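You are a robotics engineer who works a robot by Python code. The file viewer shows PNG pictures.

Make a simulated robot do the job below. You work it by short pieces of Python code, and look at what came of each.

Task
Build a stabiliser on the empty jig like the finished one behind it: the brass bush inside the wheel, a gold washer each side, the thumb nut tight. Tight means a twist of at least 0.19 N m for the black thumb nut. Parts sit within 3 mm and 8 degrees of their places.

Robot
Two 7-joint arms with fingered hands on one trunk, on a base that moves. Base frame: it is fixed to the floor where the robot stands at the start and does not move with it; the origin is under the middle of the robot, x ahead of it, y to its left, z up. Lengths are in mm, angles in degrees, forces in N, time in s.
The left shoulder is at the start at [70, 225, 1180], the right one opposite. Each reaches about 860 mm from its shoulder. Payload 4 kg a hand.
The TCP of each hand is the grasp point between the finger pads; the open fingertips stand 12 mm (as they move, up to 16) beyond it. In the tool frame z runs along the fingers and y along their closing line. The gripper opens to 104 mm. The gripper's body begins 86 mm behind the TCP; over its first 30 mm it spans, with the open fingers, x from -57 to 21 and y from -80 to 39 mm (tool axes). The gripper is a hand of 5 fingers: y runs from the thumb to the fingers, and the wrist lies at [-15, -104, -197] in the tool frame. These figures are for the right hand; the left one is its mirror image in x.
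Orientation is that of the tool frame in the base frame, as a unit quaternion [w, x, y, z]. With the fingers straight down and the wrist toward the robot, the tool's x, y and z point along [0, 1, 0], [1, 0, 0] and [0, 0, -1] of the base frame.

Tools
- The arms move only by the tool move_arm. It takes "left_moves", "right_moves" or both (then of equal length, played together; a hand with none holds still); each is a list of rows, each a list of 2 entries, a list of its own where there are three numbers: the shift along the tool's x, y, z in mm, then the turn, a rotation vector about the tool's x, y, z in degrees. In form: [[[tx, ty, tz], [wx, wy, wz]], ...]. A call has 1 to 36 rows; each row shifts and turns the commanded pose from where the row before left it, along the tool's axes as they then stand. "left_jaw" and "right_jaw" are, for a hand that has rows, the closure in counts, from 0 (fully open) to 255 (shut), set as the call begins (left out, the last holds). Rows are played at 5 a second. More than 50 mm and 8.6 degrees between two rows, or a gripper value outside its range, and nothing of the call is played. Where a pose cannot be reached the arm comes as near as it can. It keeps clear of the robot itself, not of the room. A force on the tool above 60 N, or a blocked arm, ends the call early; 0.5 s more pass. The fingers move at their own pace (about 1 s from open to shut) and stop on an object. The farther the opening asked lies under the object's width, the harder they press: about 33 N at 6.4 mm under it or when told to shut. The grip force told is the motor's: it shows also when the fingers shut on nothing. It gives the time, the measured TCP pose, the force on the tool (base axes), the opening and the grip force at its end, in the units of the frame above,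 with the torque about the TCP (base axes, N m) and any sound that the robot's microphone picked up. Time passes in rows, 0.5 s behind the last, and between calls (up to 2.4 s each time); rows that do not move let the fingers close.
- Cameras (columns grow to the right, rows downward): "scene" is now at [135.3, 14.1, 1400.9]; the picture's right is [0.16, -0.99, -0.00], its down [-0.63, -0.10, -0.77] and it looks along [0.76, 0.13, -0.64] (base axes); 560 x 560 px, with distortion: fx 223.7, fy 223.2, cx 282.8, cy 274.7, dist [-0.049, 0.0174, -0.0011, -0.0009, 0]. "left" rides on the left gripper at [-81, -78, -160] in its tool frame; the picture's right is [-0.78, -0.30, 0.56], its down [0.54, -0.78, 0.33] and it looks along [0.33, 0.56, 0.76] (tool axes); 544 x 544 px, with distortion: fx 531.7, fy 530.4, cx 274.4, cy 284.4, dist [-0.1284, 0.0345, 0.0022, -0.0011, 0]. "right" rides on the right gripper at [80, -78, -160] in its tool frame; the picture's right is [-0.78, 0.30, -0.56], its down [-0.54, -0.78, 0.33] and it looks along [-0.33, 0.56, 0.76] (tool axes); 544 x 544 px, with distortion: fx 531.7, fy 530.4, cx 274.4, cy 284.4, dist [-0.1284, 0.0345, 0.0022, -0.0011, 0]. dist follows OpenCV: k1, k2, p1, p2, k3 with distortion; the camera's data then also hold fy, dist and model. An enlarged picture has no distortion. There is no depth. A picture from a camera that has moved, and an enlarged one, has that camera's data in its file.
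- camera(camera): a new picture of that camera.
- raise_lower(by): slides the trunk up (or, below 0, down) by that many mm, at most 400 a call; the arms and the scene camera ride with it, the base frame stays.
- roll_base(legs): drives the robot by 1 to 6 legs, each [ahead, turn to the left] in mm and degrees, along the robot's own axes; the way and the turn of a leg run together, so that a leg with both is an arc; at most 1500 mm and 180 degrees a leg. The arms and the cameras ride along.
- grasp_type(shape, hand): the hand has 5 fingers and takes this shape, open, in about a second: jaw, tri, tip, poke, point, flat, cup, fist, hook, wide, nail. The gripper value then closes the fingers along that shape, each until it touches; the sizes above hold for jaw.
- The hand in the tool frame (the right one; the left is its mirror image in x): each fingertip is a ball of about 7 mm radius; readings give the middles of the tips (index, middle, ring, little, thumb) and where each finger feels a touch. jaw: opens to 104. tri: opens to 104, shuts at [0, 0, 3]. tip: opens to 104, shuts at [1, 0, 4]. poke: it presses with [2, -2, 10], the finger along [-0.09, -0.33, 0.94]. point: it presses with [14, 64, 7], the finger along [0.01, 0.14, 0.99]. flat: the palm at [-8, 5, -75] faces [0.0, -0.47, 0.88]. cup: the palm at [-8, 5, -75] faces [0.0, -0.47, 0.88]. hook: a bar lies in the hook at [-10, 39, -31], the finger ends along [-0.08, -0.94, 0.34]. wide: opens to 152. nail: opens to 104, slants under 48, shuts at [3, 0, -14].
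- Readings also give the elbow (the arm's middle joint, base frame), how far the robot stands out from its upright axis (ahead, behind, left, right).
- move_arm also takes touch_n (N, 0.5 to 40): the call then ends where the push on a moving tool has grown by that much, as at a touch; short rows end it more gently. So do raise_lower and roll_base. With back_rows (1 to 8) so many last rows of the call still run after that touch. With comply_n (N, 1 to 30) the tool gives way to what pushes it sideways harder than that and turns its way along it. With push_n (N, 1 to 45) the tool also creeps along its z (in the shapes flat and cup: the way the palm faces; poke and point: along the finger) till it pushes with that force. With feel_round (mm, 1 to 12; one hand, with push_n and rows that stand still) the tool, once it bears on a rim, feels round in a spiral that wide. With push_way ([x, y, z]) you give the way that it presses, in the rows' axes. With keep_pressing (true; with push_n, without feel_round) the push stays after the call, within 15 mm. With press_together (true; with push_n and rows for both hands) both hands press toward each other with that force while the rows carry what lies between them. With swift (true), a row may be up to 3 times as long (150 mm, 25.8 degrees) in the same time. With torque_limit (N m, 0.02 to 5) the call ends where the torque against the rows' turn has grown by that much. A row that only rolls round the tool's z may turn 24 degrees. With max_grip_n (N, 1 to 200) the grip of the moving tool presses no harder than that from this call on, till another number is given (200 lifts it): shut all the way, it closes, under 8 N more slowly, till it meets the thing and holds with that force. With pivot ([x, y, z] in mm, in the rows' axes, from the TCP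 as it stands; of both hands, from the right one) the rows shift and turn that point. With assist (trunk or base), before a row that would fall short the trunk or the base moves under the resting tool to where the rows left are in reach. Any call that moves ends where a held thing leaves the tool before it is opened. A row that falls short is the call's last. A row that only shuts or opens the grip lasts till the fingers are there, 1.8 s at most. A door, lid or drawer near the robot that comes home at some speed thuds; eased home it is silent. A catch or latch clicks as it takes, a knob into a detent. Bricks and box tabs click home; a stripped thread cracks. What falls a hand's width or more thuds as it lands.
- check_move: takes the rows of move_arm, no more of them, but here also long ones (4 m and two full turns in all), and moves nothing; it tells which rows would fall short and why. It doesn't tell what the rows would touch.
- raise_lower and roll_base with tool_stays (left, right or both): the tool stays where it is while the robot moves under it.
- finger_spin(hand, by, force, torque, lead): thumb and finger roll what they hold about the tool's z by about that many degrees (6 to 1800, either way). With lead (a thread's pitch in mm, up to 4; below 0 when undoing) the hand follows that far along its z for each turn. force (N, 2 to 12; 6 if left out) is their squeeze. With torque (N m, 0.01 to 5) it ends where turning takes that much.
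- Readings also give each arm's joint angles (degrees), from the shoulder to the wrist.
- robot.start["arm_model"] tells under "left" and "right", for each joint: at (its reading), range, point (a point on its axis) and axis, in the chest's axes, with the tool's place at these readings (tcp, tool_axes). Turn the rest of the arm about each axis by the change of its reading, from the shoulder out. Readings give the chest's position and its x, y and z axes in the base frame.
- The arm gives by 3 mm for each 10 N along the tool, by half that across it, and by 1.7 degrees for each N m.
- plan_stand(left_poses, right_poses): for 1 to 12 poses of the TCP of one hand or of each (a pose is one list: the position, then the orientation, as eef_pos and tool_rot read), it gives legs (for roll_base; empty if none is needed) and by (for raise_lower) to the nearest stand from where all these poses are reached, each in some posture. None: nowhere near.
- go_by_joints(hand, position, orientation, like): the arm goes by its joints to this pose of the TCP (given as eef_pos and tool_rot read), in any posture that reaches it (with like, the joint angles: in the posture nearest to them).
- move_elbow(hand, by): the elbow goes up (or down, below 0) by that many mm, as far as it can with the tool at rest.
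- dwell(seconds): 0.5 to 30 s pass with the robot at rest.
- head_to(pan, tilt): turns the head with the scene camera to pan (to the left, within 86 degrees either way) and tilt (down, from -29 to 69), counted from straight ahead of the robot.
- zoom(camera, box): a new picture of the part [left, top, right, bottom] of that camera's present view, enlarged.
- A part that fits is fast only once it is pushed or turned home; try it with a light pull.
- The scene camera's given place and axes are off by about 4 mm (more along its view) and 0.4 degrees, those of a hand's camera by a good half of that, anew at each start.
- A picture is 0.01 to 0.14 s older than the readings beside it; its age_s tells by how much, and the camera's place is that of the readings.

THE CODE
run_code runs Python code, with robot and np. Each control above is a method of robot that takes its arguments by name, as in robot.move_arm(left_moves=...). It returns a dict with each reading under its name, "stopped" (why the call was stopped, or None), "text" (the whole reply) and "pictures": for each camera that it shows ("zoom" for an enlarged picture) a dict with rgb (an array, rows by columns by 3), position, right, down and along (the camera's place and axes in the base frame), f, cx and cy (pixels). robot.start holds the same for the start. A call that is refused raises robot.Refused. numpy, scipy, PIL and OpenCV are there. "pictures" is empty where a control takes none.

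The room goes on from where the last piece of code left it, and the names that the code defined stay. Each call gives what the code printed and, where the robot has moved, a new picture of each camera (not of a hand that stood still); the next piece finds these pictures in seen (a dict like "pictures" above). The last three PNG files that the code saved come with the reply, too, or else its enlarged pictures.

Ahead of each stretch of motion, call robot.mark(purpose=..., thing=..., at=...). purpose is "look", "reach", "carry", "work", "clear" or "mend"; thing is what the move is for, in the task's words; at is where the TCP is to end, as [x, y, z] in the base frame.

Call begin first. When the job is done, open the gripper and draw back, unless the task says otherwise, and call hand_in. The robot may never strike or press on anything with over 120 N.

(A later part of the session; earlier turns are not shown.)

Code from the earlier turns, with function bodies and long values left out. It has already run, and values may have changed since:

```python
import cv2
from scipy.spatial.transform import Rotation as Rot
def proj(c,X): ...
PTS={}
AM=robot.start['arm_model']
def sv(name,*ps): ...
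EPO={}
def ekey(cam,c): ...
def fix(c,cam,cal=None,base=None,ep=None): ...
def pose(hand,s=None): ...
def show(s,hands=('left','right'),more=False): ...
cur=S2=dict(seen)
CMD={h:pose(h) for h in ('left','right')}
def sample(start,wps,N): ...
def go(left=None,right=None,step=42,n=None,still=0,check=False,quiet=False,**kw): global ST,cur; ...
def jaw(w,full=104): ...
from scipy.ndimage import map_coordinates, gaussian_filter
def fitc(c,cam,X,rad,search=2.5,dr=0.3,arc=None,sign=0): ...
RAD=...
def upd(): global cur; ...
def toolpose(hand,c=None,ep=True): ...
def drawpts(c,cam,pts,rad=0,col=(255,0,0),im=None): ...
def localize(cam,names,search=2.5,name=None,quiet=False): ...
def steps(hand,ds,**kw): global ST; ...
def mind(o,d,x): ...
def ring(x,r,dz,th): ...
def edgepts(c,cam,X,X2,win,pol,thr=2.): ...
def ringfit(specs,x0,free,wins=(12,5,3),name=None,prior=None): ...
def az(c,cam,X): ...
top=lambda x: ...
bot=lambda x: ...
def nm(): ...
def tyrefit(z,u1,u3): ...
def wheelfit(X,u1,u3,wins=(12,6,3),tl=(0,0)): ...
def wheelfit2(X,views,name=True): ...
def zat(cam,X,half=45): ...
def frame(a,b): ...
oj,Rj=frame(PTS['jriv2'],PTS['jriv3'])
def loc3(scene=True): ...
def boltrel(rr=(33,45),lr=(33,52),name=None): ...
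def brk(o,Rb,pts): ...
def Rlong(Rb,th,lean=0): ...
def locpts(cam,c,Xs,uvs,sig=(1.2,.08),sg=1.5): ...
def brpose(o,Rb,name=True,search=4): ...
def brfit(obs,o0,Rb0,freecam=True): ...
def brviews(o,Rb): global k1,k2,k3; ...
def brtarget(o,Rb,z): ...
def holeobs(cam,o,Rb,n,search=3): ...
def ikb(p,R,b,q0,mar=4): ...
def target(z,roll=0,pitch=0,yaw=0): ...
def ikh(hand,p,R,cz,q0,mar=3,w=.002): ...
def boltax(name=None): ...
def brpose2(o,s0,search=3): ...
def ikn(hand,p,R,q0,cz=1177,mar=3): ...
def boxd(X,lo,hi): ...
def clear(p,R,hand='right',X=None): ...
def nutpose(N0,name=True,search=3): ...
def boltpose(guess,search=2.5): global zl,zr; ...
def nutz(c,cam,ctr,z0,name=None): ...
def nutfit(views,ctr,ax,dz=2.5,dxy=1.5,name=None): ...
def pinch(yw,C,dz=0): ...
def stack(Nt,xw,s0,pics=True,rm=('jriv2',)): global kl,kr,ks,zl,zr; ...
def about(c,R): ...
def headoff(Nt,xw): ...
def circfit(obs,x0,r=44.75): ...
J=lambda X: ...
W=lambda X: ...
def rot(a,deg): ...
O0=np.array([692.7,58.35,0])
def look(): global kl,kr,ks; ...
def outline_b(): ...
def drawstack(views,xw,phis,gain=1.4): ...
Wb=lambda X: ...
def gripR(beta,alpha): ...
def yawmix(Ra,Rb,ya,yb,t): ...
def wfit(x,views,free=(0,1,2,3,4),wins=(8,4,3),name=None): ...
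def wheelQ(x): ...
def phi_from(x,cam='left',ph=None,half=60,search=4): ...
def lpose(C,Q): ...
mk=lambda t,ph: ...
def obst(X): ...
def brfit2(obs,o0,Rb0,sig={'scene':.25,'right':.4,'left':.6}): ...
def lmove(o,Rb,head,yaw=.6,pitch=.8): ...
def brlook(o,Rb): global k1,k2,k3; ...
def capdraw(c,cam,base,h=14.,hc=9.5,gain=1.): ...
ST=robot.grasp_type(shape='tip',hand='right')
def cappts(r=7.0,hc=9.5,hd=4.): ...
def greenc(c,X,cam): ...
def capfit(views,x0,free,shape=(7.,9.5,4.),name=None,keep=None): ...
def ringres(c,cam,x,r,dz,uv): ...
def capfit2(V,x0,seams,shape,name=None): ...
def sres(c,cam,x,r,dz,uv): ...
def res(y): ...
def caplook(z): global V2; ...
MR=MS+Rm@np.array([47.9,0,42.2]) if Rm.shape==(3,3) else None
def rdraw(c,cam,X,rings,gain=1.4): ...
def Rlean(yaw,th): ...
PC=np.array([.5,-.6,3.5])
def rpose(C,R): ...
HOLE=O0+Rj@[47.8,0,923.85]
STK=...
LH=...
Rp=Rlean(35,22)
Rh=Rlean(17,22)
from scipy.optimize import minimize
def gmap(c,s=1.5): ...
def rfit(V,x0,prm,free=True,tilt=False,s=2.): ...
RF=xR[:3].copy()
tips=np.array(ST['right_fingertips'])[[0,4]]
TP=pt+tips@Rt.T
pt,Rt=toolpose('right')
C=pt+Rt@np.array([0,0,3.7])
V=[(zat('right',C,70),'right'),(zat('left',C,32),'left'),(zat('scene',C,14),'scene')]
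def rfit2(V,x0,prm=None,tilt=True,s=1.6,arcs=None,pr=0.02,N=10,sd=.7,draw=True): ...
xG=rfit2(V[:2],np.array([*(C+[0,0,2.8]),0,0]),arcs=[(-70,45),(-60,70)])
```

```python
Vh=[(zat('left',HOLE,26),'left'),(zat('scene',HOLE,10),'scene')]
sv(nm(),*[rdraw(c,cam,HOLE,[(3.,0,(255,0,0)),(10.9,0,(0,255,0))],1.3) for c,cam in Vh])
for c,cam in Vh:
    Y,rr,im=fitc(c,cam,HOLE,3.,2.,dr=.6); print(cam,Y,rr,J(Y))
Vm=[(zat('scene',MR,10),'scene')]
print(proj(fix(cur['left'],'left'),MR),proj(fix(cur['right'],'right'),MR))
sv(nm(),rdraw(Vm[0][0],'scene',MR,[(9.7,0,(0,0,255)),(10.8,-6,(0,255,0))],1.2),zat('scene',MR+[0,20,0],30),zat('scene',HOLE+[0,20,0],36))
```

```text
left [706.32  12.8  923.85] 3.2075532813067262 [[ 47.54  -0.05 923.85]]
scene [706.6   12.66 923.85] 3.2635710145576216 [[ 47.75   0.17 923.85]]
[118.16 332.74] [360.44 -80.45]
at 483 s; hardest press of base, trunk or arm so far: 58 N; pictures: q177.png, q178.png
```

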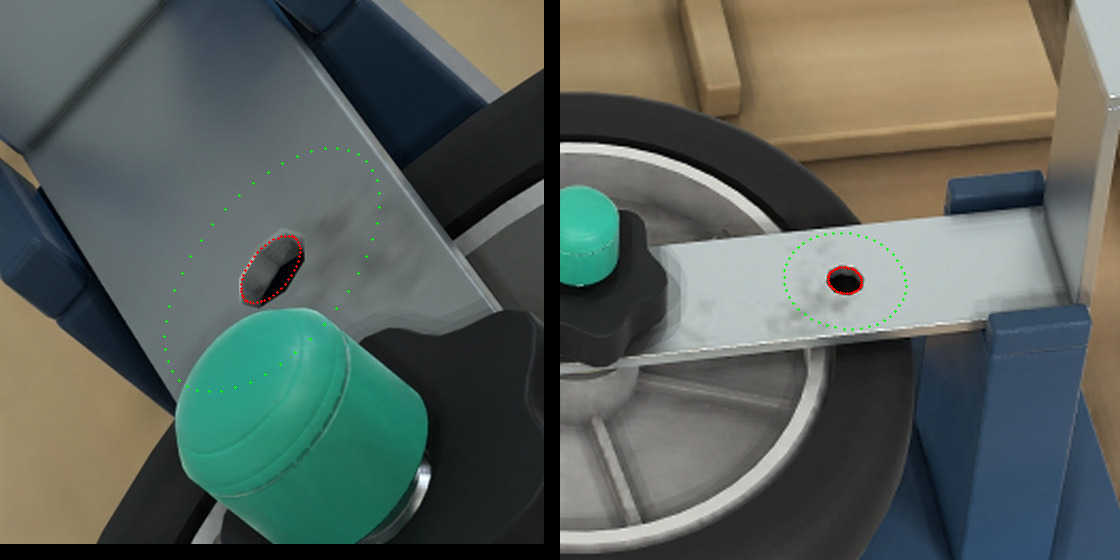

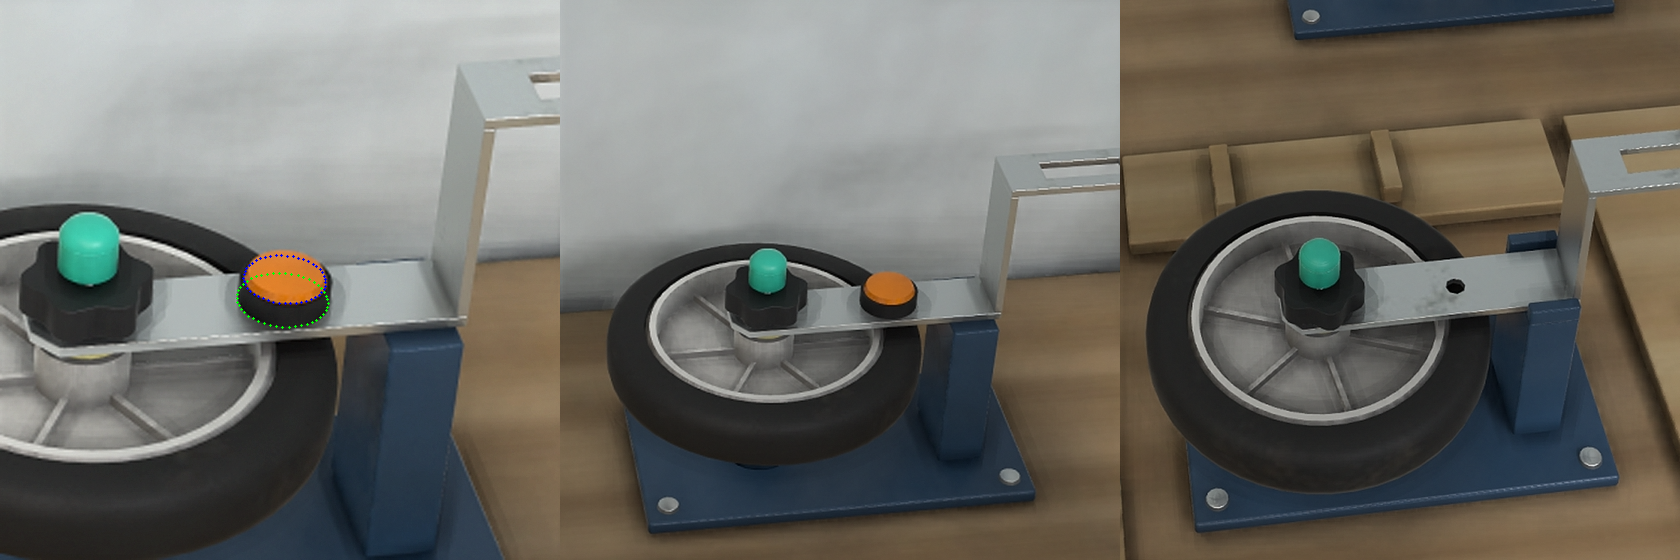

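```python
HOLE=np.array([706.5,12.7,923.85])
GT=(xG[:3]-pt)@Rt   # lens-base centre in the tool frame
def lpose(L,R): return (np.array(L,float)-R@GT,R)
off=pt-CMD['right'][0]; print('off',off)
off=np.array([.6,1.2,1.5])   # as seen earlier at the jig
pH=lpose(HOLE+[0,0,6+13],Rh)
p0,R0=CMD['right']
wps=[(p0+[-4,6,45],Rp),(np.array([808,-115,1005.]),Rlean(32,22)),(np.array([765,-50,1020.]),Rlean(25,22)),(np.array([715,8,1005.]),Rlean(19,22)),(pH[0]-off+[0,2,30],Rh),(pH[0]-off,Rh)]
for p,R in sample(CMD['right'],wps,22): print(p.round(0),'tab %.0f stack %.0f left %.0f'%(clear(p,R),clear(p,R,X=STK),clear(p,R,X=LH)))
go(right=wps,check=True)
```

```text
off [ 1.05 -0.33  0.03]
[ 831. -168.  911.] tab 45 stack 129 left 237
[ 830. -168.  921.] tab 52 stack 137 left 236
[ 829. -166.  932.] tab 62 stack 145 left 235
[ 828. -163.  945.] tab 74 stack 155 left 232
[ 825. -159.  959.] tab 77 stack 164 left 227
[ 822. -150.  974.] tab 74 stack 167 left 217
[ 817. -137.  989.] tab 67 stack 170 left 204
[ 812. -123. 1001.] tab 62 stack 165 left 190
[ 804. -108. 1008.] tab 53 stack 154 left 175
[ 795.  -92. 1013.] tab 37 stack 141 left 157
[ 783.  -74. 1018.] tab 24 stack 127 left 139
[ 770.  -57. 1020.] tab 24 stack 114 left 123
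[ 757.  -40. 1020.] tab 23 stack 103 left 108
[ 743.  -22. 1017.] tab 21 stack 92 left 95
[ 729.   -6. 1013.] tab 23 stack 74 left 86
[ 719.    5. 1008.] tab 24 stack 60 left 79
[ 712.   10. 1000.] tab 24 stack 49 left 74
[707.  14. 984.] tab 25 stack 36 left 70
[706.  15. 970.] tab 28 stack 29 left 65
[706.  15. 958.] tab 29 stack 24 left 63
[706.  14. 949.] tab 21 stack 21 left 63
[706.  13. 942.] tab 15 stack 15 left 64
12 rows every row is in reach
right fingertips at the last pose, as now bent (base frame): [[721.0, 16.0, 940.0], [699.0, 26.0, 1002.0], [702.0, 13.0, 1015.0], [704.0, 4.0, 1024.0], [690.0, 7.0, 941.0]]
at 483 s; hardest press of base, trunk or arm so far: 58 N; pictures: scene
```

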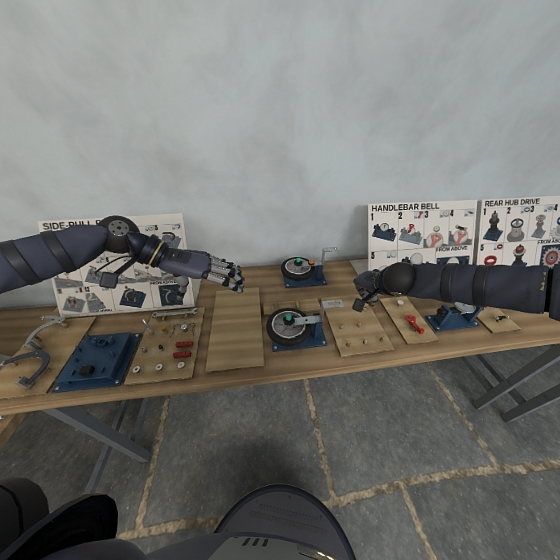

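```python
go(right=wps,n=16)
show(ST,('right',),more=True)
def rlook(X=None,fit=True,hz=(60,26,11),arcs=[(-70,45),(-50,60)],tilt=True):
    global V,pt,Rt
    upd(); localize('left',['jriv1','jriv2'],search=3,quiet=True); localize('scene',['jriv2','jriv3'],search=4,quiet=True); localize('right',['jriv2','mriv1'],search=3.5)
    pt,Rt=toolpose('right'); L=pt+Rt@GT if X is None else X; print('tool',pt,'lens base by hand',pt+Rt@GT,'rel hole',pt+Rt@GT-HOLE)
    M=(L+HOLE)/2
    V=[(zat('right',M,hz[0]),'right'),(zat('left',M,hz[1]),'left'),(zat('scene',M,hz[2]),'scene')]
    ims=[]
    for c,cam in V:
        im=rdraw(c,cam,L,[(9.7,0,(0,0,255)),(10.8,-6,(0,255,0)),(2.6,-10,(255,255,0))],1.4)
        for u,v in proj(fix(c,cam),ring(np.array([*HOLE,0,0]),3.2,0,np.arange(0,360,15.))): cv2.circle(im,(int(round(u)),int(round(v))),1,(255,0,0),-1)
        ims.append(im)
    sv(nm(),*ims)
rlook(hz=(70,32,14))
```

```text
t 486.7 stopped None
right [706.7  13.3 945.4] yaw 16.87 zaxis [  6.1  -20.48] F [0.6, 0.1, -0.1] T [-0.01, -0.01, 0.01] w 16.7 gf 6.1
  > right_touch: [[-0.1, 11.6, 4.3], -, -, -, [-1.6, -11.2, 3.8]]
  > right joints allow a turn about the tool's z of: [70.0, -50.0]
  > hardest press of base, trunk or arm so far: 58 N
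  > stops so far: 1
t 486.7 stopped None
right [706.7  13.3 945.4] yaw 16.87 zaxis [  6.1  -20.48] F [0.6, 0.1, -0.1] T [-0.01, -0.01, 0.01] w 16.7 gf 6.1
  tips [[0.2, 15.0, 3.7], [-8.5, -2.3, -58.6], [-24.8, -3.6, -65.7], [-37.7, -5.1, -71.3], [-0.2, -17.2, 3.3]] q [108.1, 4.5, -117.8, 101.5, -119.1, 74.5, -98.4] elbow [564.3, -234.2, 1273.4]
  > right_touch: [[-0.1, 11.6, 4.3], -, -, -, [-1.6, -11.2, 3.8]]
  > right joints allow a turn about the tool's z of: [70.0, -50.0]
  > hardest press of base, trunk or arm so far: 58 N
  > stops so far: 1
right epoch [ 1.7   4.8  -3.71 -0.12 -0.03  0.07] res px {'jriv2': 2.0, 'mriv1': 21.4}
tool [702.    10.67 946.18] lens base by hand [702.25   9.28 945.68] rel hole [-4.25 -3.42 21.83]
at 487 s; hardest press of base, trunk or arm so far: 58 N; pictures: scene, right, q179.png
```

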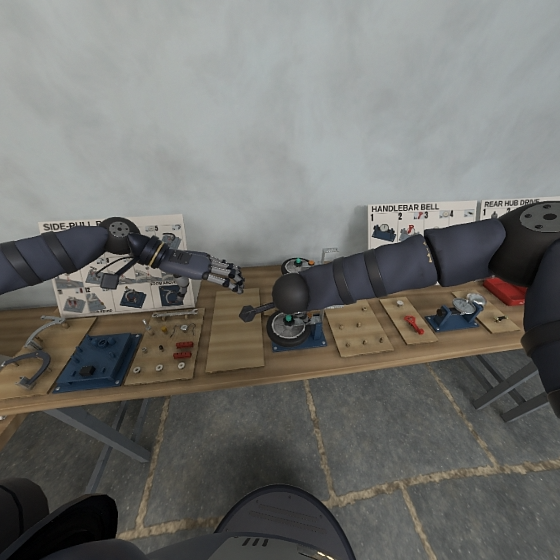

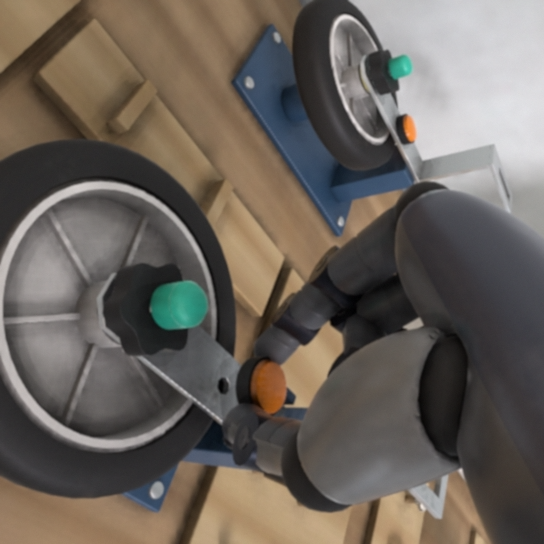

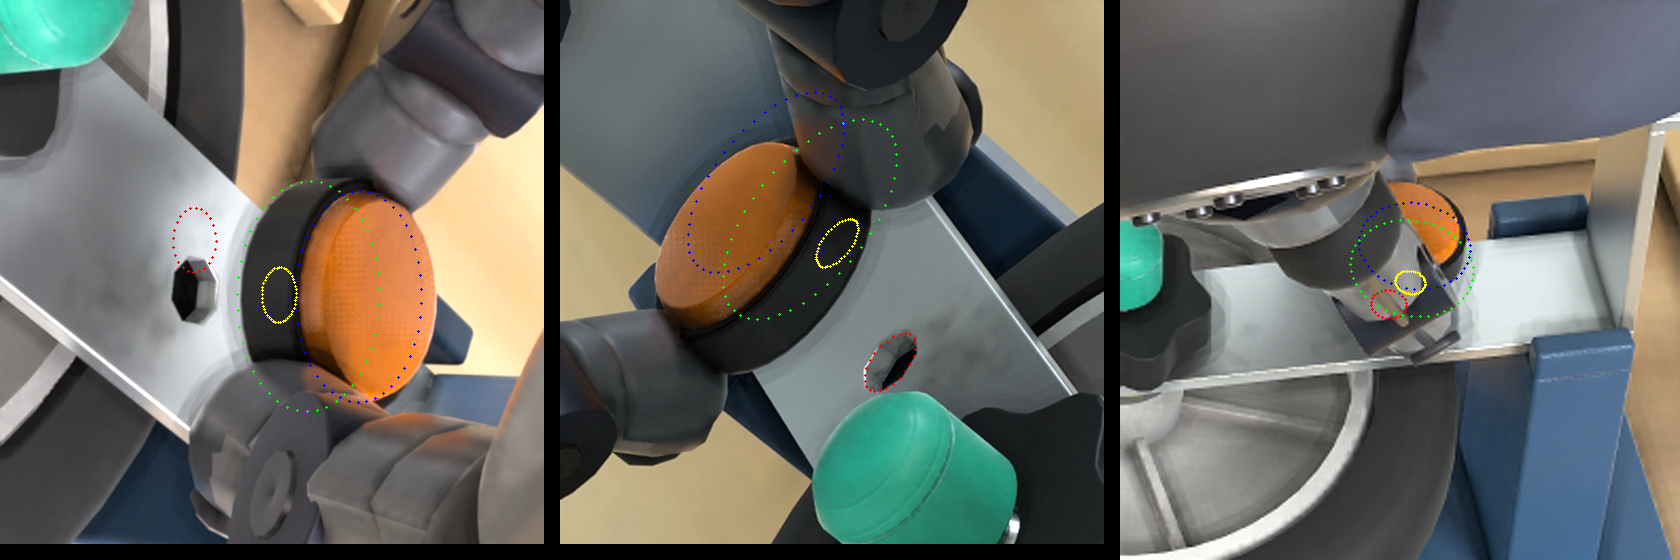

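```python
PTS['hole']=HOLE.copy(); RAD['hole']=3.2
EPO.pop(ekey('right',cur['right']),None)
for n in ('jriv1','jriv2','jriv3','jriv4','mriv1','mriv2','hole'): print(n,proj(fix(cur['right'],'right'),PTS[n]).round(0))
localize('right',['jriv3','mriv1','mriv2','hole'],search=3.,name=nm())
localize('left',['jriv1','jriv2','hole'],search=2.5)
pt,Rt=toolpose('right'); L=pt+Rt@GT; print(pt,L,L-HOLE)
V=[(zat('right',L,60),'right'),(zat('left',L,26),'left')]
xG=rfit2(V,np.array([*L,0,0]),arcs=[(-70,35),(-60,70)])
print('rel hole',xG[:3]-HOLE,'in tool',(xG[:3]-pt)@Rt)
```

```text
jriv1 [  5. 201.]
jriv2 [-97. 328.]
jriv3 [160. 491.]
jriv4 [206. 380.]
mriv1 [252.  82.]
mriv2 [343. 222.]
hole [227. 386.]
right epoch [ 1.55 -0.14 -0.29  0.04  0.   -0.01] res px {'jriv3': 1.4, 'mriv1': 0.6, 'mriv2': 1.4, 'hole': 1.7}
left epoch [-0.74  0.16  0.07  0.01  0.04  0.01] res px {'jriv1': 0.4, 'jriv2': 0.5, 'hole': 0.5}
[706.66  13.03 944.47] [706.91  11.64 943.97] [ 0.41 -1.06 20.12]
refl [706.77  11.85 944.42   0.98  -0.05]
rel hole [ 0.27 -0.85 20.57] in tool [-1.06 -0.24  0.49]
at 487 s; hardest press of base, trunk or arm so far: 58 N; pictures: q180.png, q181.png
```

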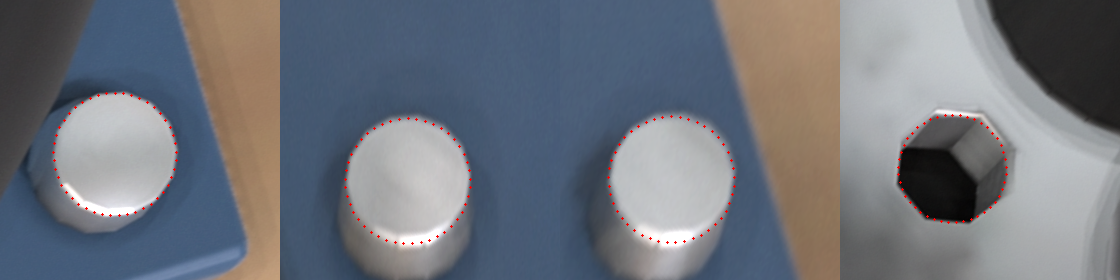

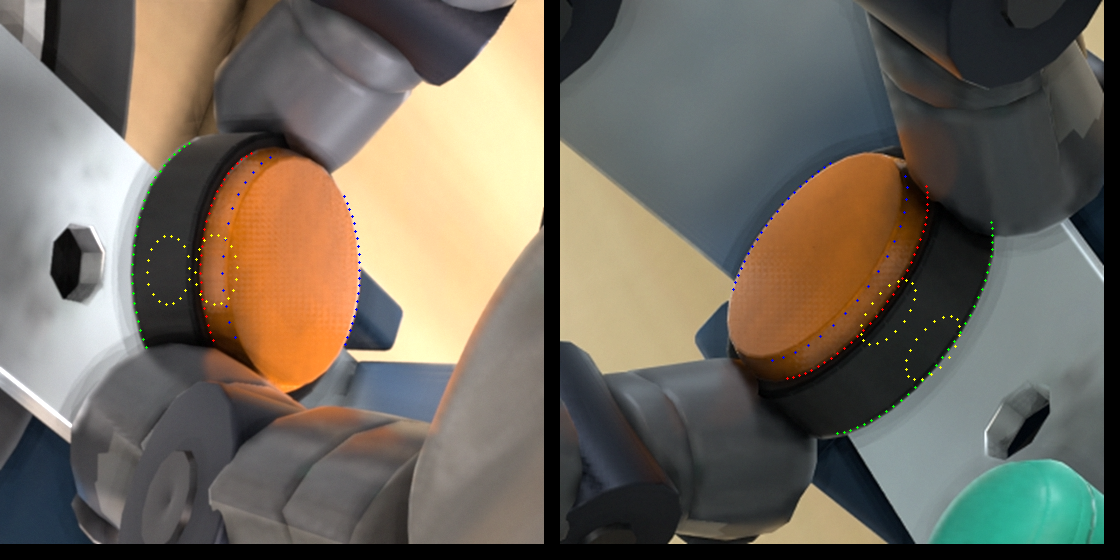

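```python
GT=np.array([-1.08,-.2,.75])
steps('right',[[-.3,.9,-4],[0,0,-3],[0,0,-1.8]],touch_n=3)
def rlook(hz=(55,24,9),fit=True,arcs=[(-70,35),(-60,70)],hole=False):
    global V,pt,Rt,xG
    upd(); localize('left',['jriv1','jriv2'],search=3,quiet=True); localize('scene',['jriv2','jriv3'],search=4,quiet=True); localize('right',['jriv3','mriv1','mriv2'],search=3.)
    pt,Rt=toolpose('right'); L=pt+Rt@GT; print('tool',pt,'by hand rel hole',L-HOLE)
    V=[(zat('right',L-[0,0,4],hz[0]),'right'),(zat('left',L-[0,0,4],hz[1]),'left'),(zat('scene',L,hz[2]),'scene')]
    xG=rfit2(V[:2],np.array([*L,0,0]),arcs=arcs,draw=False) if fit else np.array([*L,0,0])
    print('fit rel hole',xG[:3]-HOLE)
    ims=[]
    for c,cam in V:
        im=rdraw(c,cam,xG,[(9.64,0,(0,0,255)),(10.75,-6,(0,255,0)),(10.75,-.3,(0,255,255)),(2.6,-10,(255,255,0))],1.4)
        for u,v in proj(fix(c,cam),ring(np.array([*HOLE,0,0]),3.2,0,np.arange(0,360,15.))): cv2.circle(im,(int(round(u)),int(round(v))),1,(255,0,0),-1)
        ims.append(im)
    sv(nm(),*ims)
rlook()
```

```text
t 487.6 stopped None
right [706.3  14.5 935.8] yaw 16.96 zaxis [  6.12 -20.49] F [0.0, -1.2, 0.1] T [0.0, -0.02, -0.03] w 16.7 gf 5.9
  > right_touch: [[0.1, 11.2, 3.9], -, -, -, [-0.4, -11.2, 3.6]]
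  > right joints allow a turn about the tool's z of: [70.0, -50.0]
  > hardest press of base, trunk or arm so far: 58 N
  > stops so far: 1
right epoch [ 1.89  0.4   0.46  0.04 -0.05 -0.01] res px {'jriv3': 0.5, 'mriv1': 0.1, 'mriv2': 1.1}
tool [706.19  13.34 935.53] by hand rel hole [-0.13 -0.65 11.39]
refl [706.15  12.32 935.78   1.53  -0.46]
fit rel hole [-0.35 -0.38 11.93]
at 488 s; hardest press of base, trunk or arm so far: 58 N; pictures: scene, right, q182.png
```

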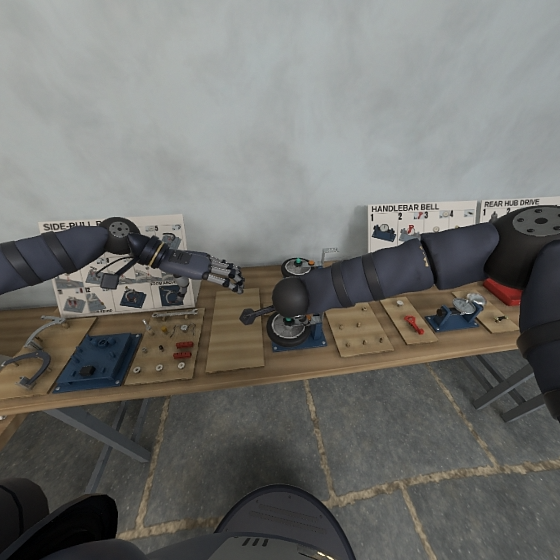

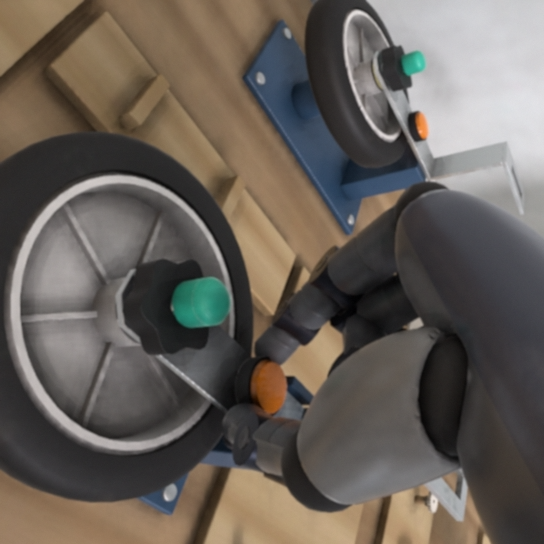

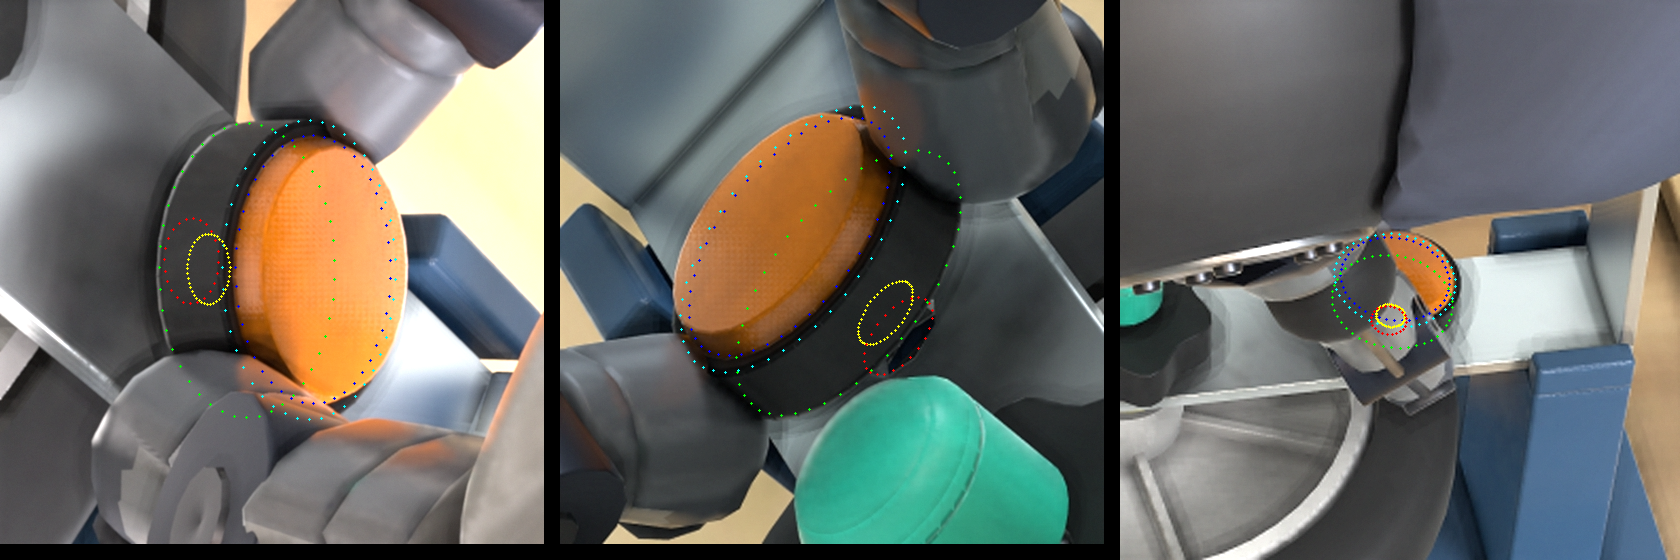

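```python
steps('right',[[.3,.5,-.8]]+[[0,0,-.7]]*8,touch_n=3)
show(ST,('right',),more=True)
rlook()
```

```text
t 489.6 stopped None
right [708.5  14.3 933.4] yaw 16.66 zaxis [  6.6  -20.49] F [2.2, 0.7, 7.0] T [0.04, 0.17, -0.01] w 10.6 gf 5.8
  > right joints allow a turn about the tool's z of: [70.0, -50.0]
  > hardest press of base, trunk or arm so far: 58 N
  > stops so far: 1
t 489.6 stopped None
right [708.5  14.3 933.4] yaw 16.66 zaxis [  6.6  -20.49] F [2.2, 0.7, 7.0] T [0.04, 0.17, -0.01] w 10.6 gf 5.8
  tips [[0.0, 8.1, 2.6], [-8.3, -1.3, -58.8], [-24.8, -3.6, -65.7], [-37.7, -5.1, -71.3], [0.9, -11.3, 2.1]] q [105.3, 4.7, -116.5, 100.8, -121.7, 76.2, -98.7] elbow [566.1, -237.1, 1258.6]
  > right joints allow a turn about the tool's z of: [70.0, -50.0]
  > hardest press of base, trunk or arm so far: 58 N
  > stops so far: 1
right epoch [ 0.43 -0.74 -0.47 -0.05 -0.01  0.02] res px {'jriv3': 0.6, 'mriv1': 1.9, 'mriv2': 0.9}
tool [707.03  15.86 933.83] by hand rel hole [0.72 1.88 9.69]
refl [708.12  15.53 933.    -2.27  -1.85]
fit rel hole [1.62 2.83 9.15]
at 495 s; hardest press of base, trunk or arm so far: 58 N; pictures: scene, right, q183.png
```

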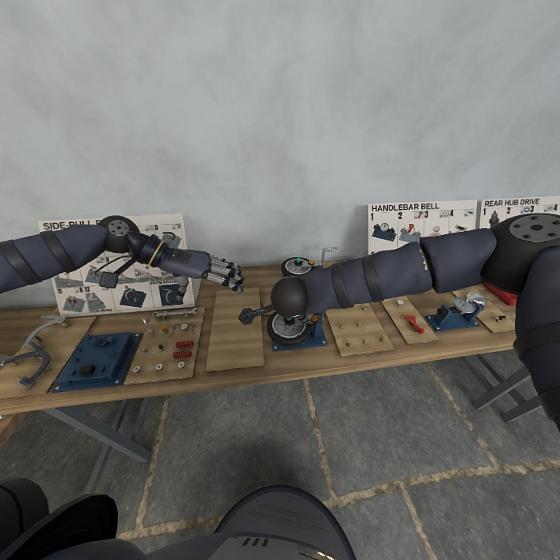

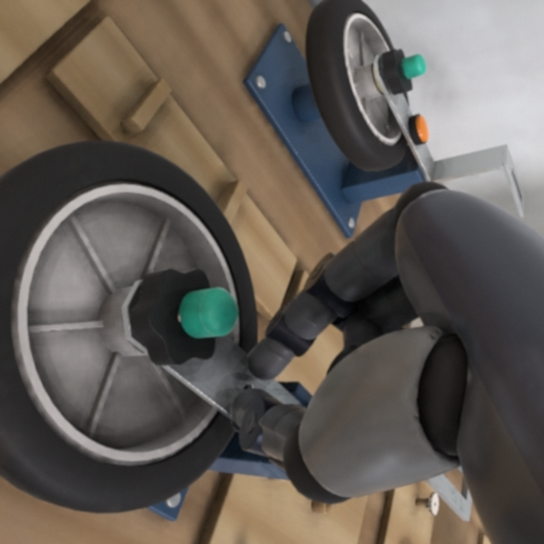

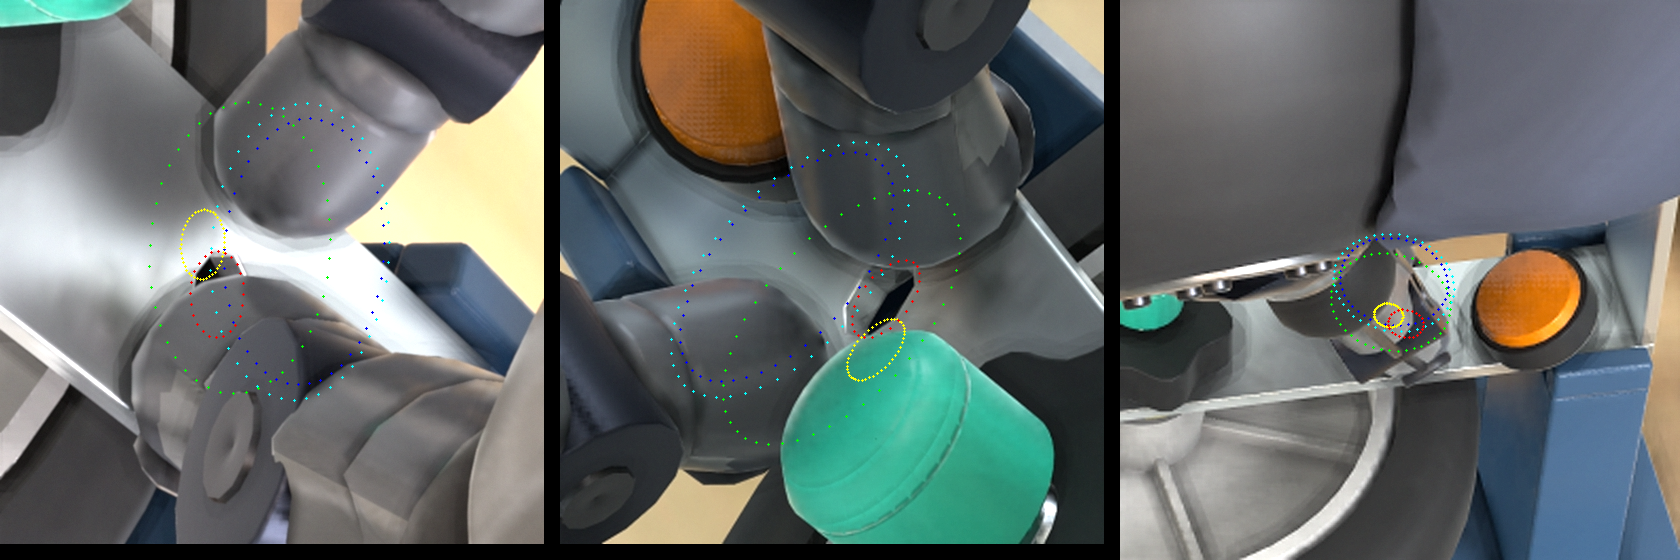

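```python
print(ST['text'])
X=O0+Rj@[72,0,930]; print(X)
V=[(zat('scene',X,14),'scene'),(zat('left',X,45),'left'),(zat('right',X,90),'right')]
sv(nm(),*[np.clip(c['rgb']*1.3,0,255).astype(np.uint8) for c,cam in V])
sv(nm(),zat('scene',X,6),zat('left',X,22),cur['left'])
```

```text
t: 489.6
left_eef_pos: [660.9, 244.9, 1023.1]
left_tool_rot: [0.113, 0.989, 0.068, 0.067]
left_force: [-0.5, 0.6, 0.0]
left_ft_torque: [-0.02, 0.0, 0.03]
left_grip_width: 141.1
left_grip_force: 0.1
left_shape: wide
left_fingertips: [[-6.1, 77.7, -9.9], [11.3, 78.4, -8.6], [27.5, 78.1, -12.9], [43.1, 73.9, -33.0], [0.3, -78.5, -10.2]]
left_joint angles: [107.5, 72.9, -109.2, 105.2, 136.7, -53.6, -68.8]
left_elbow: [365.1, 533.4, 1211.6]
right_eef_pos: [708.5, 14.3, 933.4]
right_tool_rot: [0.156, 0.587, 0.787, -0.111]
right_force: [2.2, 0.7, 7.0]
right_ft_torque: [0.04, 0.17, -0.01]
right_grip_width: 10.6
right_grip_force: 5.8
right_shape: tip
right_fingertips: [[0.0, 8.1, 2.6], [-8.3, -1.3, -58.8], [-24.8, -3.6, -65.7], [-37.7, -5.1, -71.3], [0.9, -11.3, 2.1]]
right_joint angles: [105.3, 4.7, -116.5, 100.8, -121.7, 76.2, -98.7]
right_elbow: [566.1, -237.1, 1258.6]
right joints allow a turn about the tool's z of: [70.0, -50.0]
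trunk travel left (down, up): [-677.0, 263.0]
robot x, y, heading: [177.7, 3.0, -0.0]
stands out: [566.0, 270.0, 605.0, 308.0]
chest position: [176.7, -1.0, 1180.5]
chest axes: [[1.0, -0.0021, 0.0008], [0.0021, 1.0, 0.0], [-0.0008, 0.0, 1.0]]
head pan, tilt: [9.4, 39.7]
hardest press of base, trunk or arm so far: 58 N
stops so far: 1
[713.41 -10.61 930.  ]
at 500 s; hardest press of base, trunk or arm so far: 58 N; pictures: q184.png, q185.png
```

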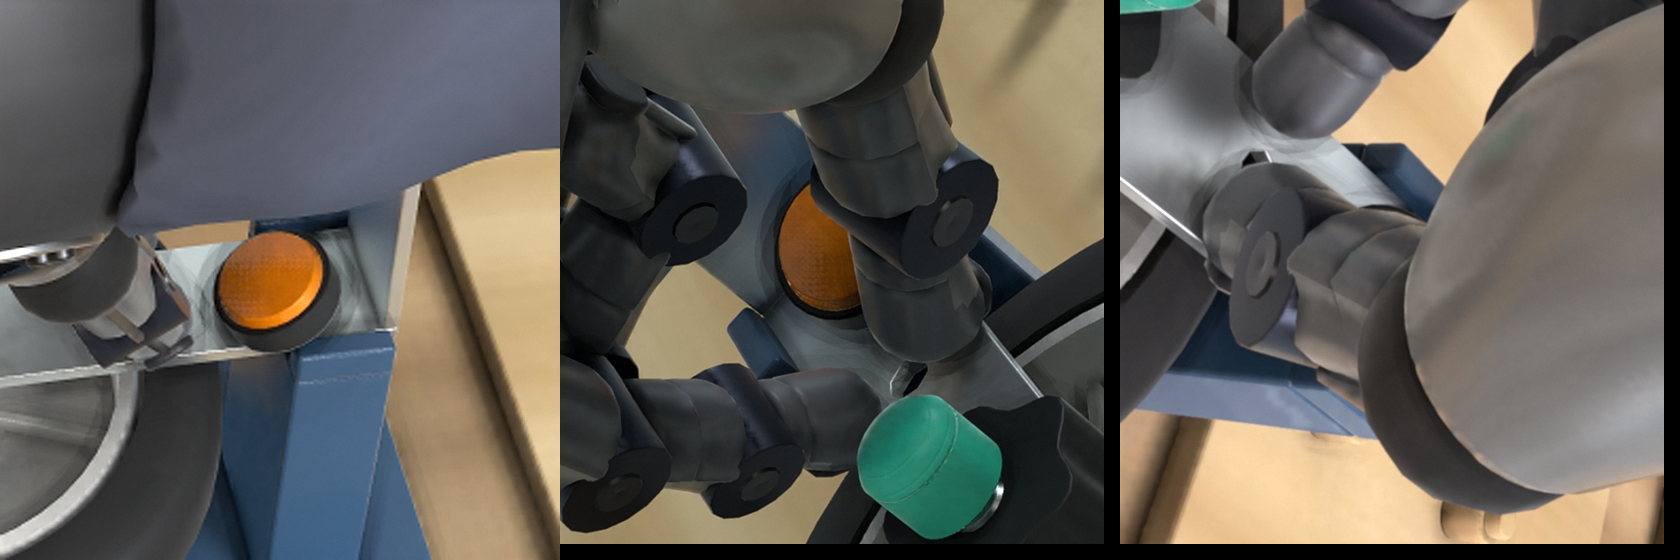

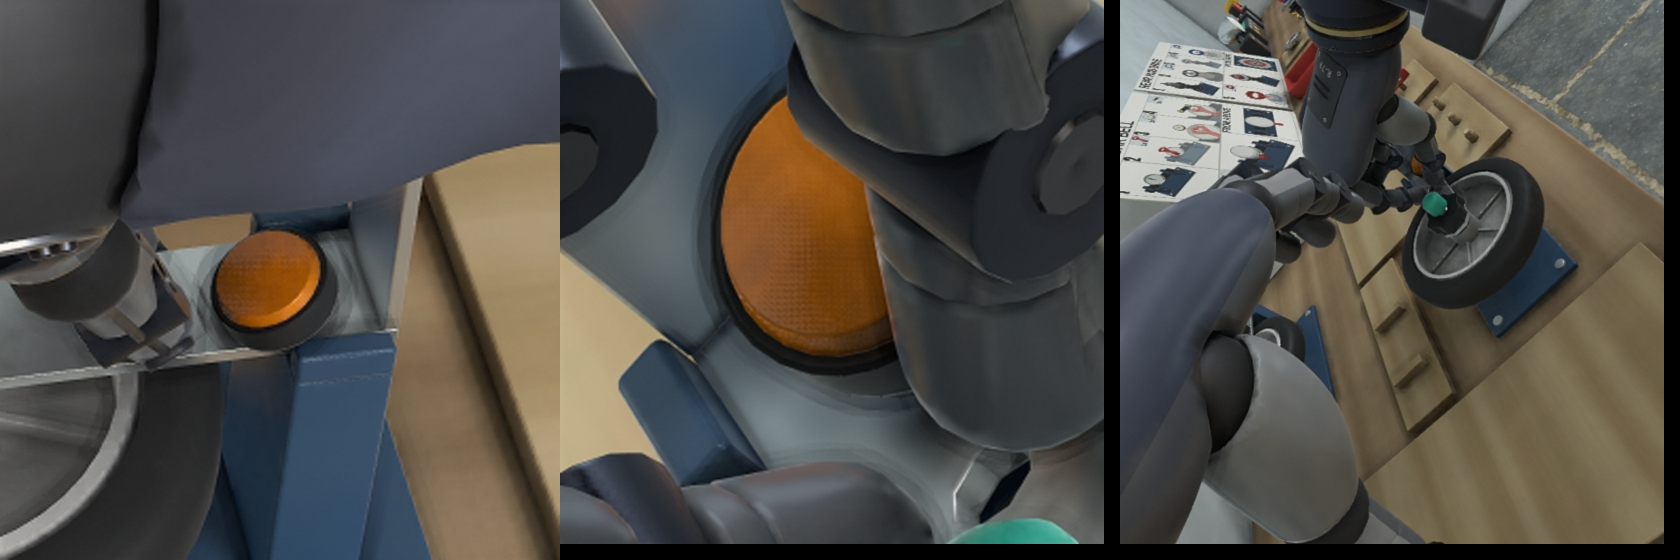

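```python
def ringT(x,r,dz,th):
    return ring(x,r,dz,th)
def tfit(V,x0,use,s=1.6,N=25,sd=1.,sa=5.):
    """use: per view list of (r,dz,angle0,angle1); angles relative to the direction toward the camera"""
    G=[gmap(c,s) for c,cam in V]; CF=[fix(c,cam) for c,cam in V]
    def A_(x):
        out=[]
        for cf,us in zip(CF,use):
            Q=Rot.from_rotvec(np.radians([-x[4],x[3],0])).as_matrix(); d=Q.T@(cf['position']-x[:3]); a=np.degrees(np.arctan2(d[1],d[0]))
            out.append(np.vstack([ring(x,r,dz,a+np.arange(lo,hi+1,4.)) for r,dz,lo,hi in us]))
        return out
    def sc(x):
        t=0
        for g,cf,A in zip(G,CF,A_(x)):
            uv=proj(cf,A); t+=np.sqrt(map_coordinates(g,[uv[:,1],uv[:,0]],order=1)+1e-6).sum()
        return -t
    best=None; rs=np.random.RandomState(0)
    for k in range(N):
        v0=np.array(x0,float)+(rs.randn(5)*[sd,sd,sd,sa,sa] if k else 0)
        r=minimize(sc,v0,method='Nelder-Mead',options=dict(xatol=.01,fatol=1e-4,initial_simplex=v0+np.vstack([np.zeros(5),np.diag([.5,.5,.5,3,3])])))
        if best is None or r.fun<best.fun: best=r
    x=best.x; ims=[]
    for (c,cam),cf,A in zip(V,CF,A_(x)):
        im=np.clip(c['rgb']*1.5,0,255).astype(np.uint8)
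        for u,v in proj(cf,A): cv2.circle(im,(int(round(u)),int(round(v))),1,(0,255,0),-1)
        ims.append(im)
    sv(nm(),*ims); Q=Rot.from_rotvec(np.radians([-x[4],x[3],0])).as_matrix(); n=Q[:,2]
    print('lens base',x.round(2),'jig',J(x[:3]).round(2),'normal in jig',(Rj.T@n).round(3),'tilt',np.degrees(np.arccos(n[2])).round(1),'lowest rim z',ring(x,10.7,-6,np.arange(0,360,5.))[:,2].min().round(2),'pin',J(x[:3]-10*n).round(2))
    return x
upd(); localize('left',['jriv1','jriv2'],search=3,quiet=True); localize('scene',['jriv2','jriv3'],search=4,quiet=True)
X=O0+Rj@[68,-1,933]
V=[(zat('scene',X,7),'scene'),(zat('left',X,22),'left')]
sv(nm(),*[rdraw(c,cam,np.array([*X,5,20]),[(9.64,0,(0,0,255)),(10.75,-6,(0,255,0))],1.4) for c,cam in V])
xT=tfit(V,np.array([*X,5,20]),[[(9.64,0,-80,80),(10.7,-6,-70,70),(9.23,1.82,120,240)],[(9.64,0,-90,-10),(9.23,1.82,170,250)]],sd=1.5)
```

```text
lens base [709.32  -5.51 934.51  -7.3   27.61] jig [[ 65.94  -2.45 934.51]] normal in jig [-0.48  0.02  0.88] tilt 28.6 lowest rim z 924.12 pin [[ 70.71  -2.61 925.72]]
at 506 s; hardest press of base, trunk or arm so far: 58 N; pictures: q186.png, q187.png
```

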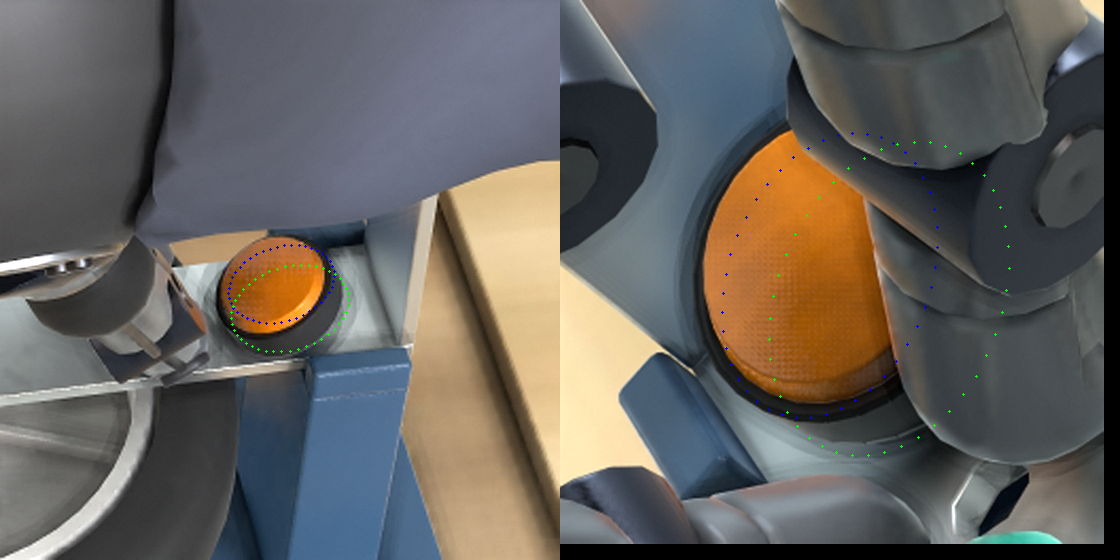

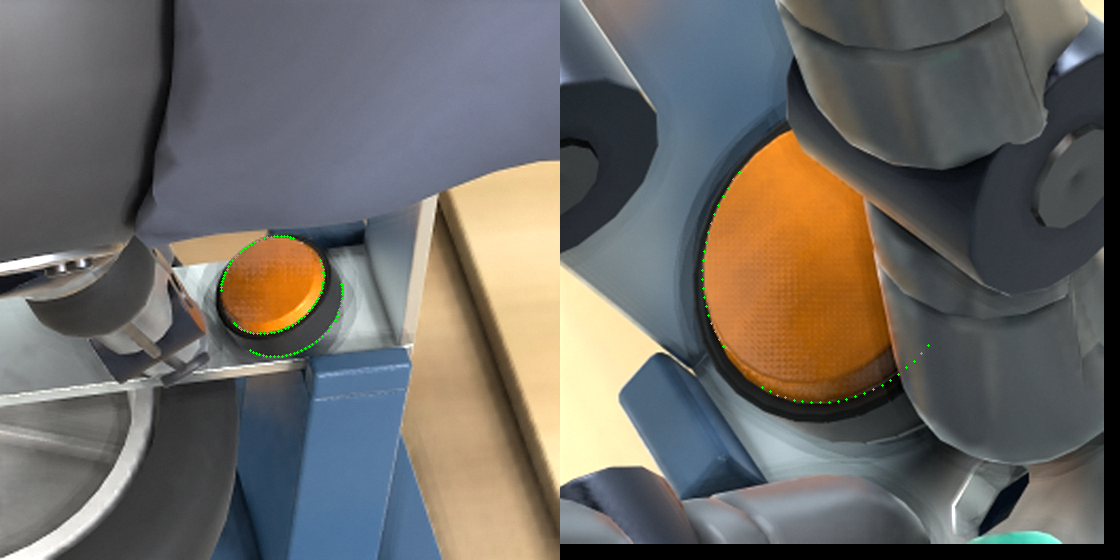

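```python
def JB(x,y,z): return O0+Rj@[x,y,z]
SPH=np.array([[-9,10,-30],[-25,8,-38],[-38,6,-46],[-50,20,-80],[-50,-20,-100]])
def sclear(p,R): 
    S=J(p+SPH@R.T); return min(boxd(S,(87,-13,923),(91,13,980.5)),boxd(S,(87,-13,977),(141,13,980.5)))-9
PC2=np.array([0,-.1,3.6])
def cpose(C,R): return (np.array(C,float)-R@PC2,R)
yj=16.72
R40=Rlean(yj,40); R13=Rlean(yj,13)
print(np.array(AM['right']['range']))
print('CMD',CMD['right'][0],'reading',pose('right')[0])
off=np.array([.3,.3,1.8])
p0,R0=CMD['right']
C1=JB(65.6,-2.45,934.4)
wps=[(p0+[0,0,11],R0),(cpose(JB(56,-2,942),Rlean(yj,33))[0]-off,Rlean(yj,33)),(cpose(JB(63.5,-2.45,939),R40)[0]-off,R40)]
for p,R in sample(CMD['right'],wps,8): print(J(p+off+R@PC2).round(1),'tab %.0f stack %.0f left %.0f'%(sclear(p,R),clear(p,R,X=STK),clear(p,R,X=LH)))
for C,R in ((C1,R40),(JB(47.7,0,932),R13)):
    p,R=cpose(C,R); print(sclear(p,R),clear(p,R,X=STK),clear(p,R,X=LH))
go(right=wps+[(cpose(C1,R40)[0]-off,R40)],check=True)
q0=np.array(ST['right_joint angles'])
for th in (30,35,40,45): print(th,*[np.round(a,1) for a in ikh('right',*cpose(C1,Rlean(yj,th)),1178,q0)[:2]])
```

```text
[[ -66.  170.]
 [ -23.  147.]
 [-147.  147.]
 [   2.  144.]
 [-164.  164.]
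 [-115.  115.]
 [-172.  172.]]
CMD [705.65  14.29 926.65] reading [708.5  14.3 933.4]
[[ 47.1   0.  933.7]] tab 17 stack 8 left 62
[[ 47.5  -0.1 937.8]] tab 20 stack 11 left 61
[[ 49.5  -0.5 940.1]] tab 23 stack 11 left 55
[[ 52.8  -1.3 941.5]] tab 24 stack 12 left 47
[[ 56.2  -2.  942. ]] tab 24 stack 12 left 38
[[ 59.2  -2.4 941.4]] tab 24 stack 12 left 31
[[ 61.8  -2.4 940.1]] tab 23 stack 11 left 27
[[ 63.5  -2.5 939. ]] tab 22 stack 10 left 26
20.047430161811054 7.10510275089906 28.599958291745036
6.829920351481045 11.106451397373291 68.75888533095046
4 rows every row is in reach
right fingertips at the last pose, as now bent (base frame): [[718.0, -1.0, 935.0], [698.0, 26.0, 987.0], [698.0, 18.0, 1004.0], [699.0, 12.0, 1016.0], [699.0, -7.0, 936.0]]
30 [ 107.1    2.7 -118.9  101.1 -120.8   80.8 -100.9] 0.0
35 [ 107.2   -0.8 -120.2   99.3 -120.4   83.9 -102. ] 0.0
40 [ 107.1   -4.1 -121.7   97.3 -119.9   86.9 -103.2] 0.0
45 [ 106.8   -7.4 -123.2   95.2 -119.6   89.7 -104.7] 0.0
at 509 s; hardest press of base, trunk or arm so far: 58 N; pictures: scene
```

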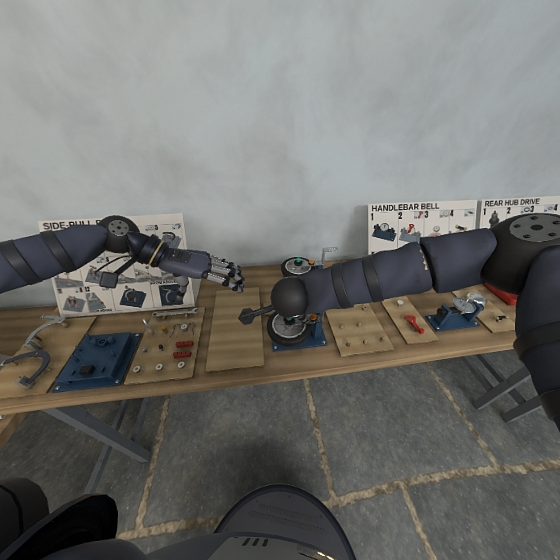

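```python
off=np.array([.8,-.4,2.5])
robot.mark(purpose='mend',thing='orange reflector',at=cpose(C1,R40)[0].round(1).tolist())
wps=[(p0+[0,0,10],R0),(cpose(JB(54,-2,942),Rlean(yj,31))[0]-off,Rlean(yj,31)),(cpose(JB(63,-2.45,939.5),R40)[0]-off,R40)]
go(right=wps,n=7,right_jaw=jaw(32),max_grip_n=3)
show(ST,('right',),more=True)
def look3(x,hz=(70,34,9),names=('jriv3','mriv1','mriv2')):
    global V,pt,Rt,TP
    upd(); localize('left',['jriv1','jriv2'],search=3,quiet=True); localize('scene',['jriv2','jriv3'],search=4,quiet=True)
    if names: localize('right',list(names),search=3.)
    pt,Rt=toolpose('right'); TP=pt+np.array(ST['right_fingertips'])[[0,4]]@Rt.T; print('tool',pt,'tips jig',J(TP).round(2),'pinch',J(pt+Rt@PC2).round(2))
    V=[(zat('right',x[:3],hz[0]),'right'),(zat('left',x[:3],hz[1]),'left'),(zat('scene',x[:3],hz[2]),'scene')]
    ims=[]
    for c,cam in V:
        im=rdraw(c,cam,x,[(9.64,0,(0,0,255)),(10.75,-6,(0,255,0)),(2.6,-10.6,(255,255,0))],1.4)
        for u,v in proj(fix(c,cam),ring(np.array([*HOLE,0,0]),3.2,0,np.arange(0,360,15.))): cv2.circle(im,(int(round(u)),int(round(v))),1,(255,0,0),-1)
        ims.append(drawpts(c,cam,TP,7.2,col=(255,0,255),im=im))
    sv(nm(),*ims)
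look3(xT,names=())
for n in ('jriv1','jriv2','jriv3','jriv4','mriv1','mriv2','hole','peg1','peg2'): print(n,proj(fix(cur['right'],'right'),PTS[n]).round(0))
```

```text
t 511.0 stopped None
right [709.    1.  942.2] yaw 16.59 zaxis [ 10.44 -35.19] F [-0.1, 0.1, 0.5] T [0.01, 0.01, 0.02] w 33.5 gf 0.0
  > right joints allow a turn about the tool's z of: [50.0, -50.0]
  > hardest press of base, trunk or arm so far: 58 N
  > stops so far: 1
t 511.0 stopped None
right [709.    1.  942.2] yaw 16.59 zaxis [ 10.44 -35.19] F [-0.1, 0.1, 0.5] T [0.01, 0.01, 0.02] w 33.5 gf 0.0
  tips [[0.1, 23.0, 4.3], [-8.6, -3.9, -47.8], [-24.9, -7.4, -55.0], [-35.5, -7.6, -61.6], [-0.2, -24.2, 3.2]] q [103.1, -2.4, -117.0, 96.7, -123.5, 91.2, -106.1] elbow [570.8, -194.1, 1246.9]
  > right joints allow a turn about the tool's z of: [50.0, -50.0]
  > hardest press of base, trunk or arm so far: 58 N
  > stops so far: 1
tool [707.4    0.32 941.67] tips jig [[ 62.52  20.38 938.26]
 [ 61.97 -26.82 939.41]] pinch [[ 62.11  -2.72 938.91]]
jriv1 [-17. 100.]
jriv2 [-155.  241.]
jriv3 [ 96. 448.]
jriv4 [153. 333.]
mriv1 [240.  22.]
mriv2 [290. 186.]
hole [214. 354.]
peg1 [205. 429.]
peg2 [235. 464.]
at 511 s; hardest press of base, trunk or arm so far: 58 N; pictures: scene, right, q188.png
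```

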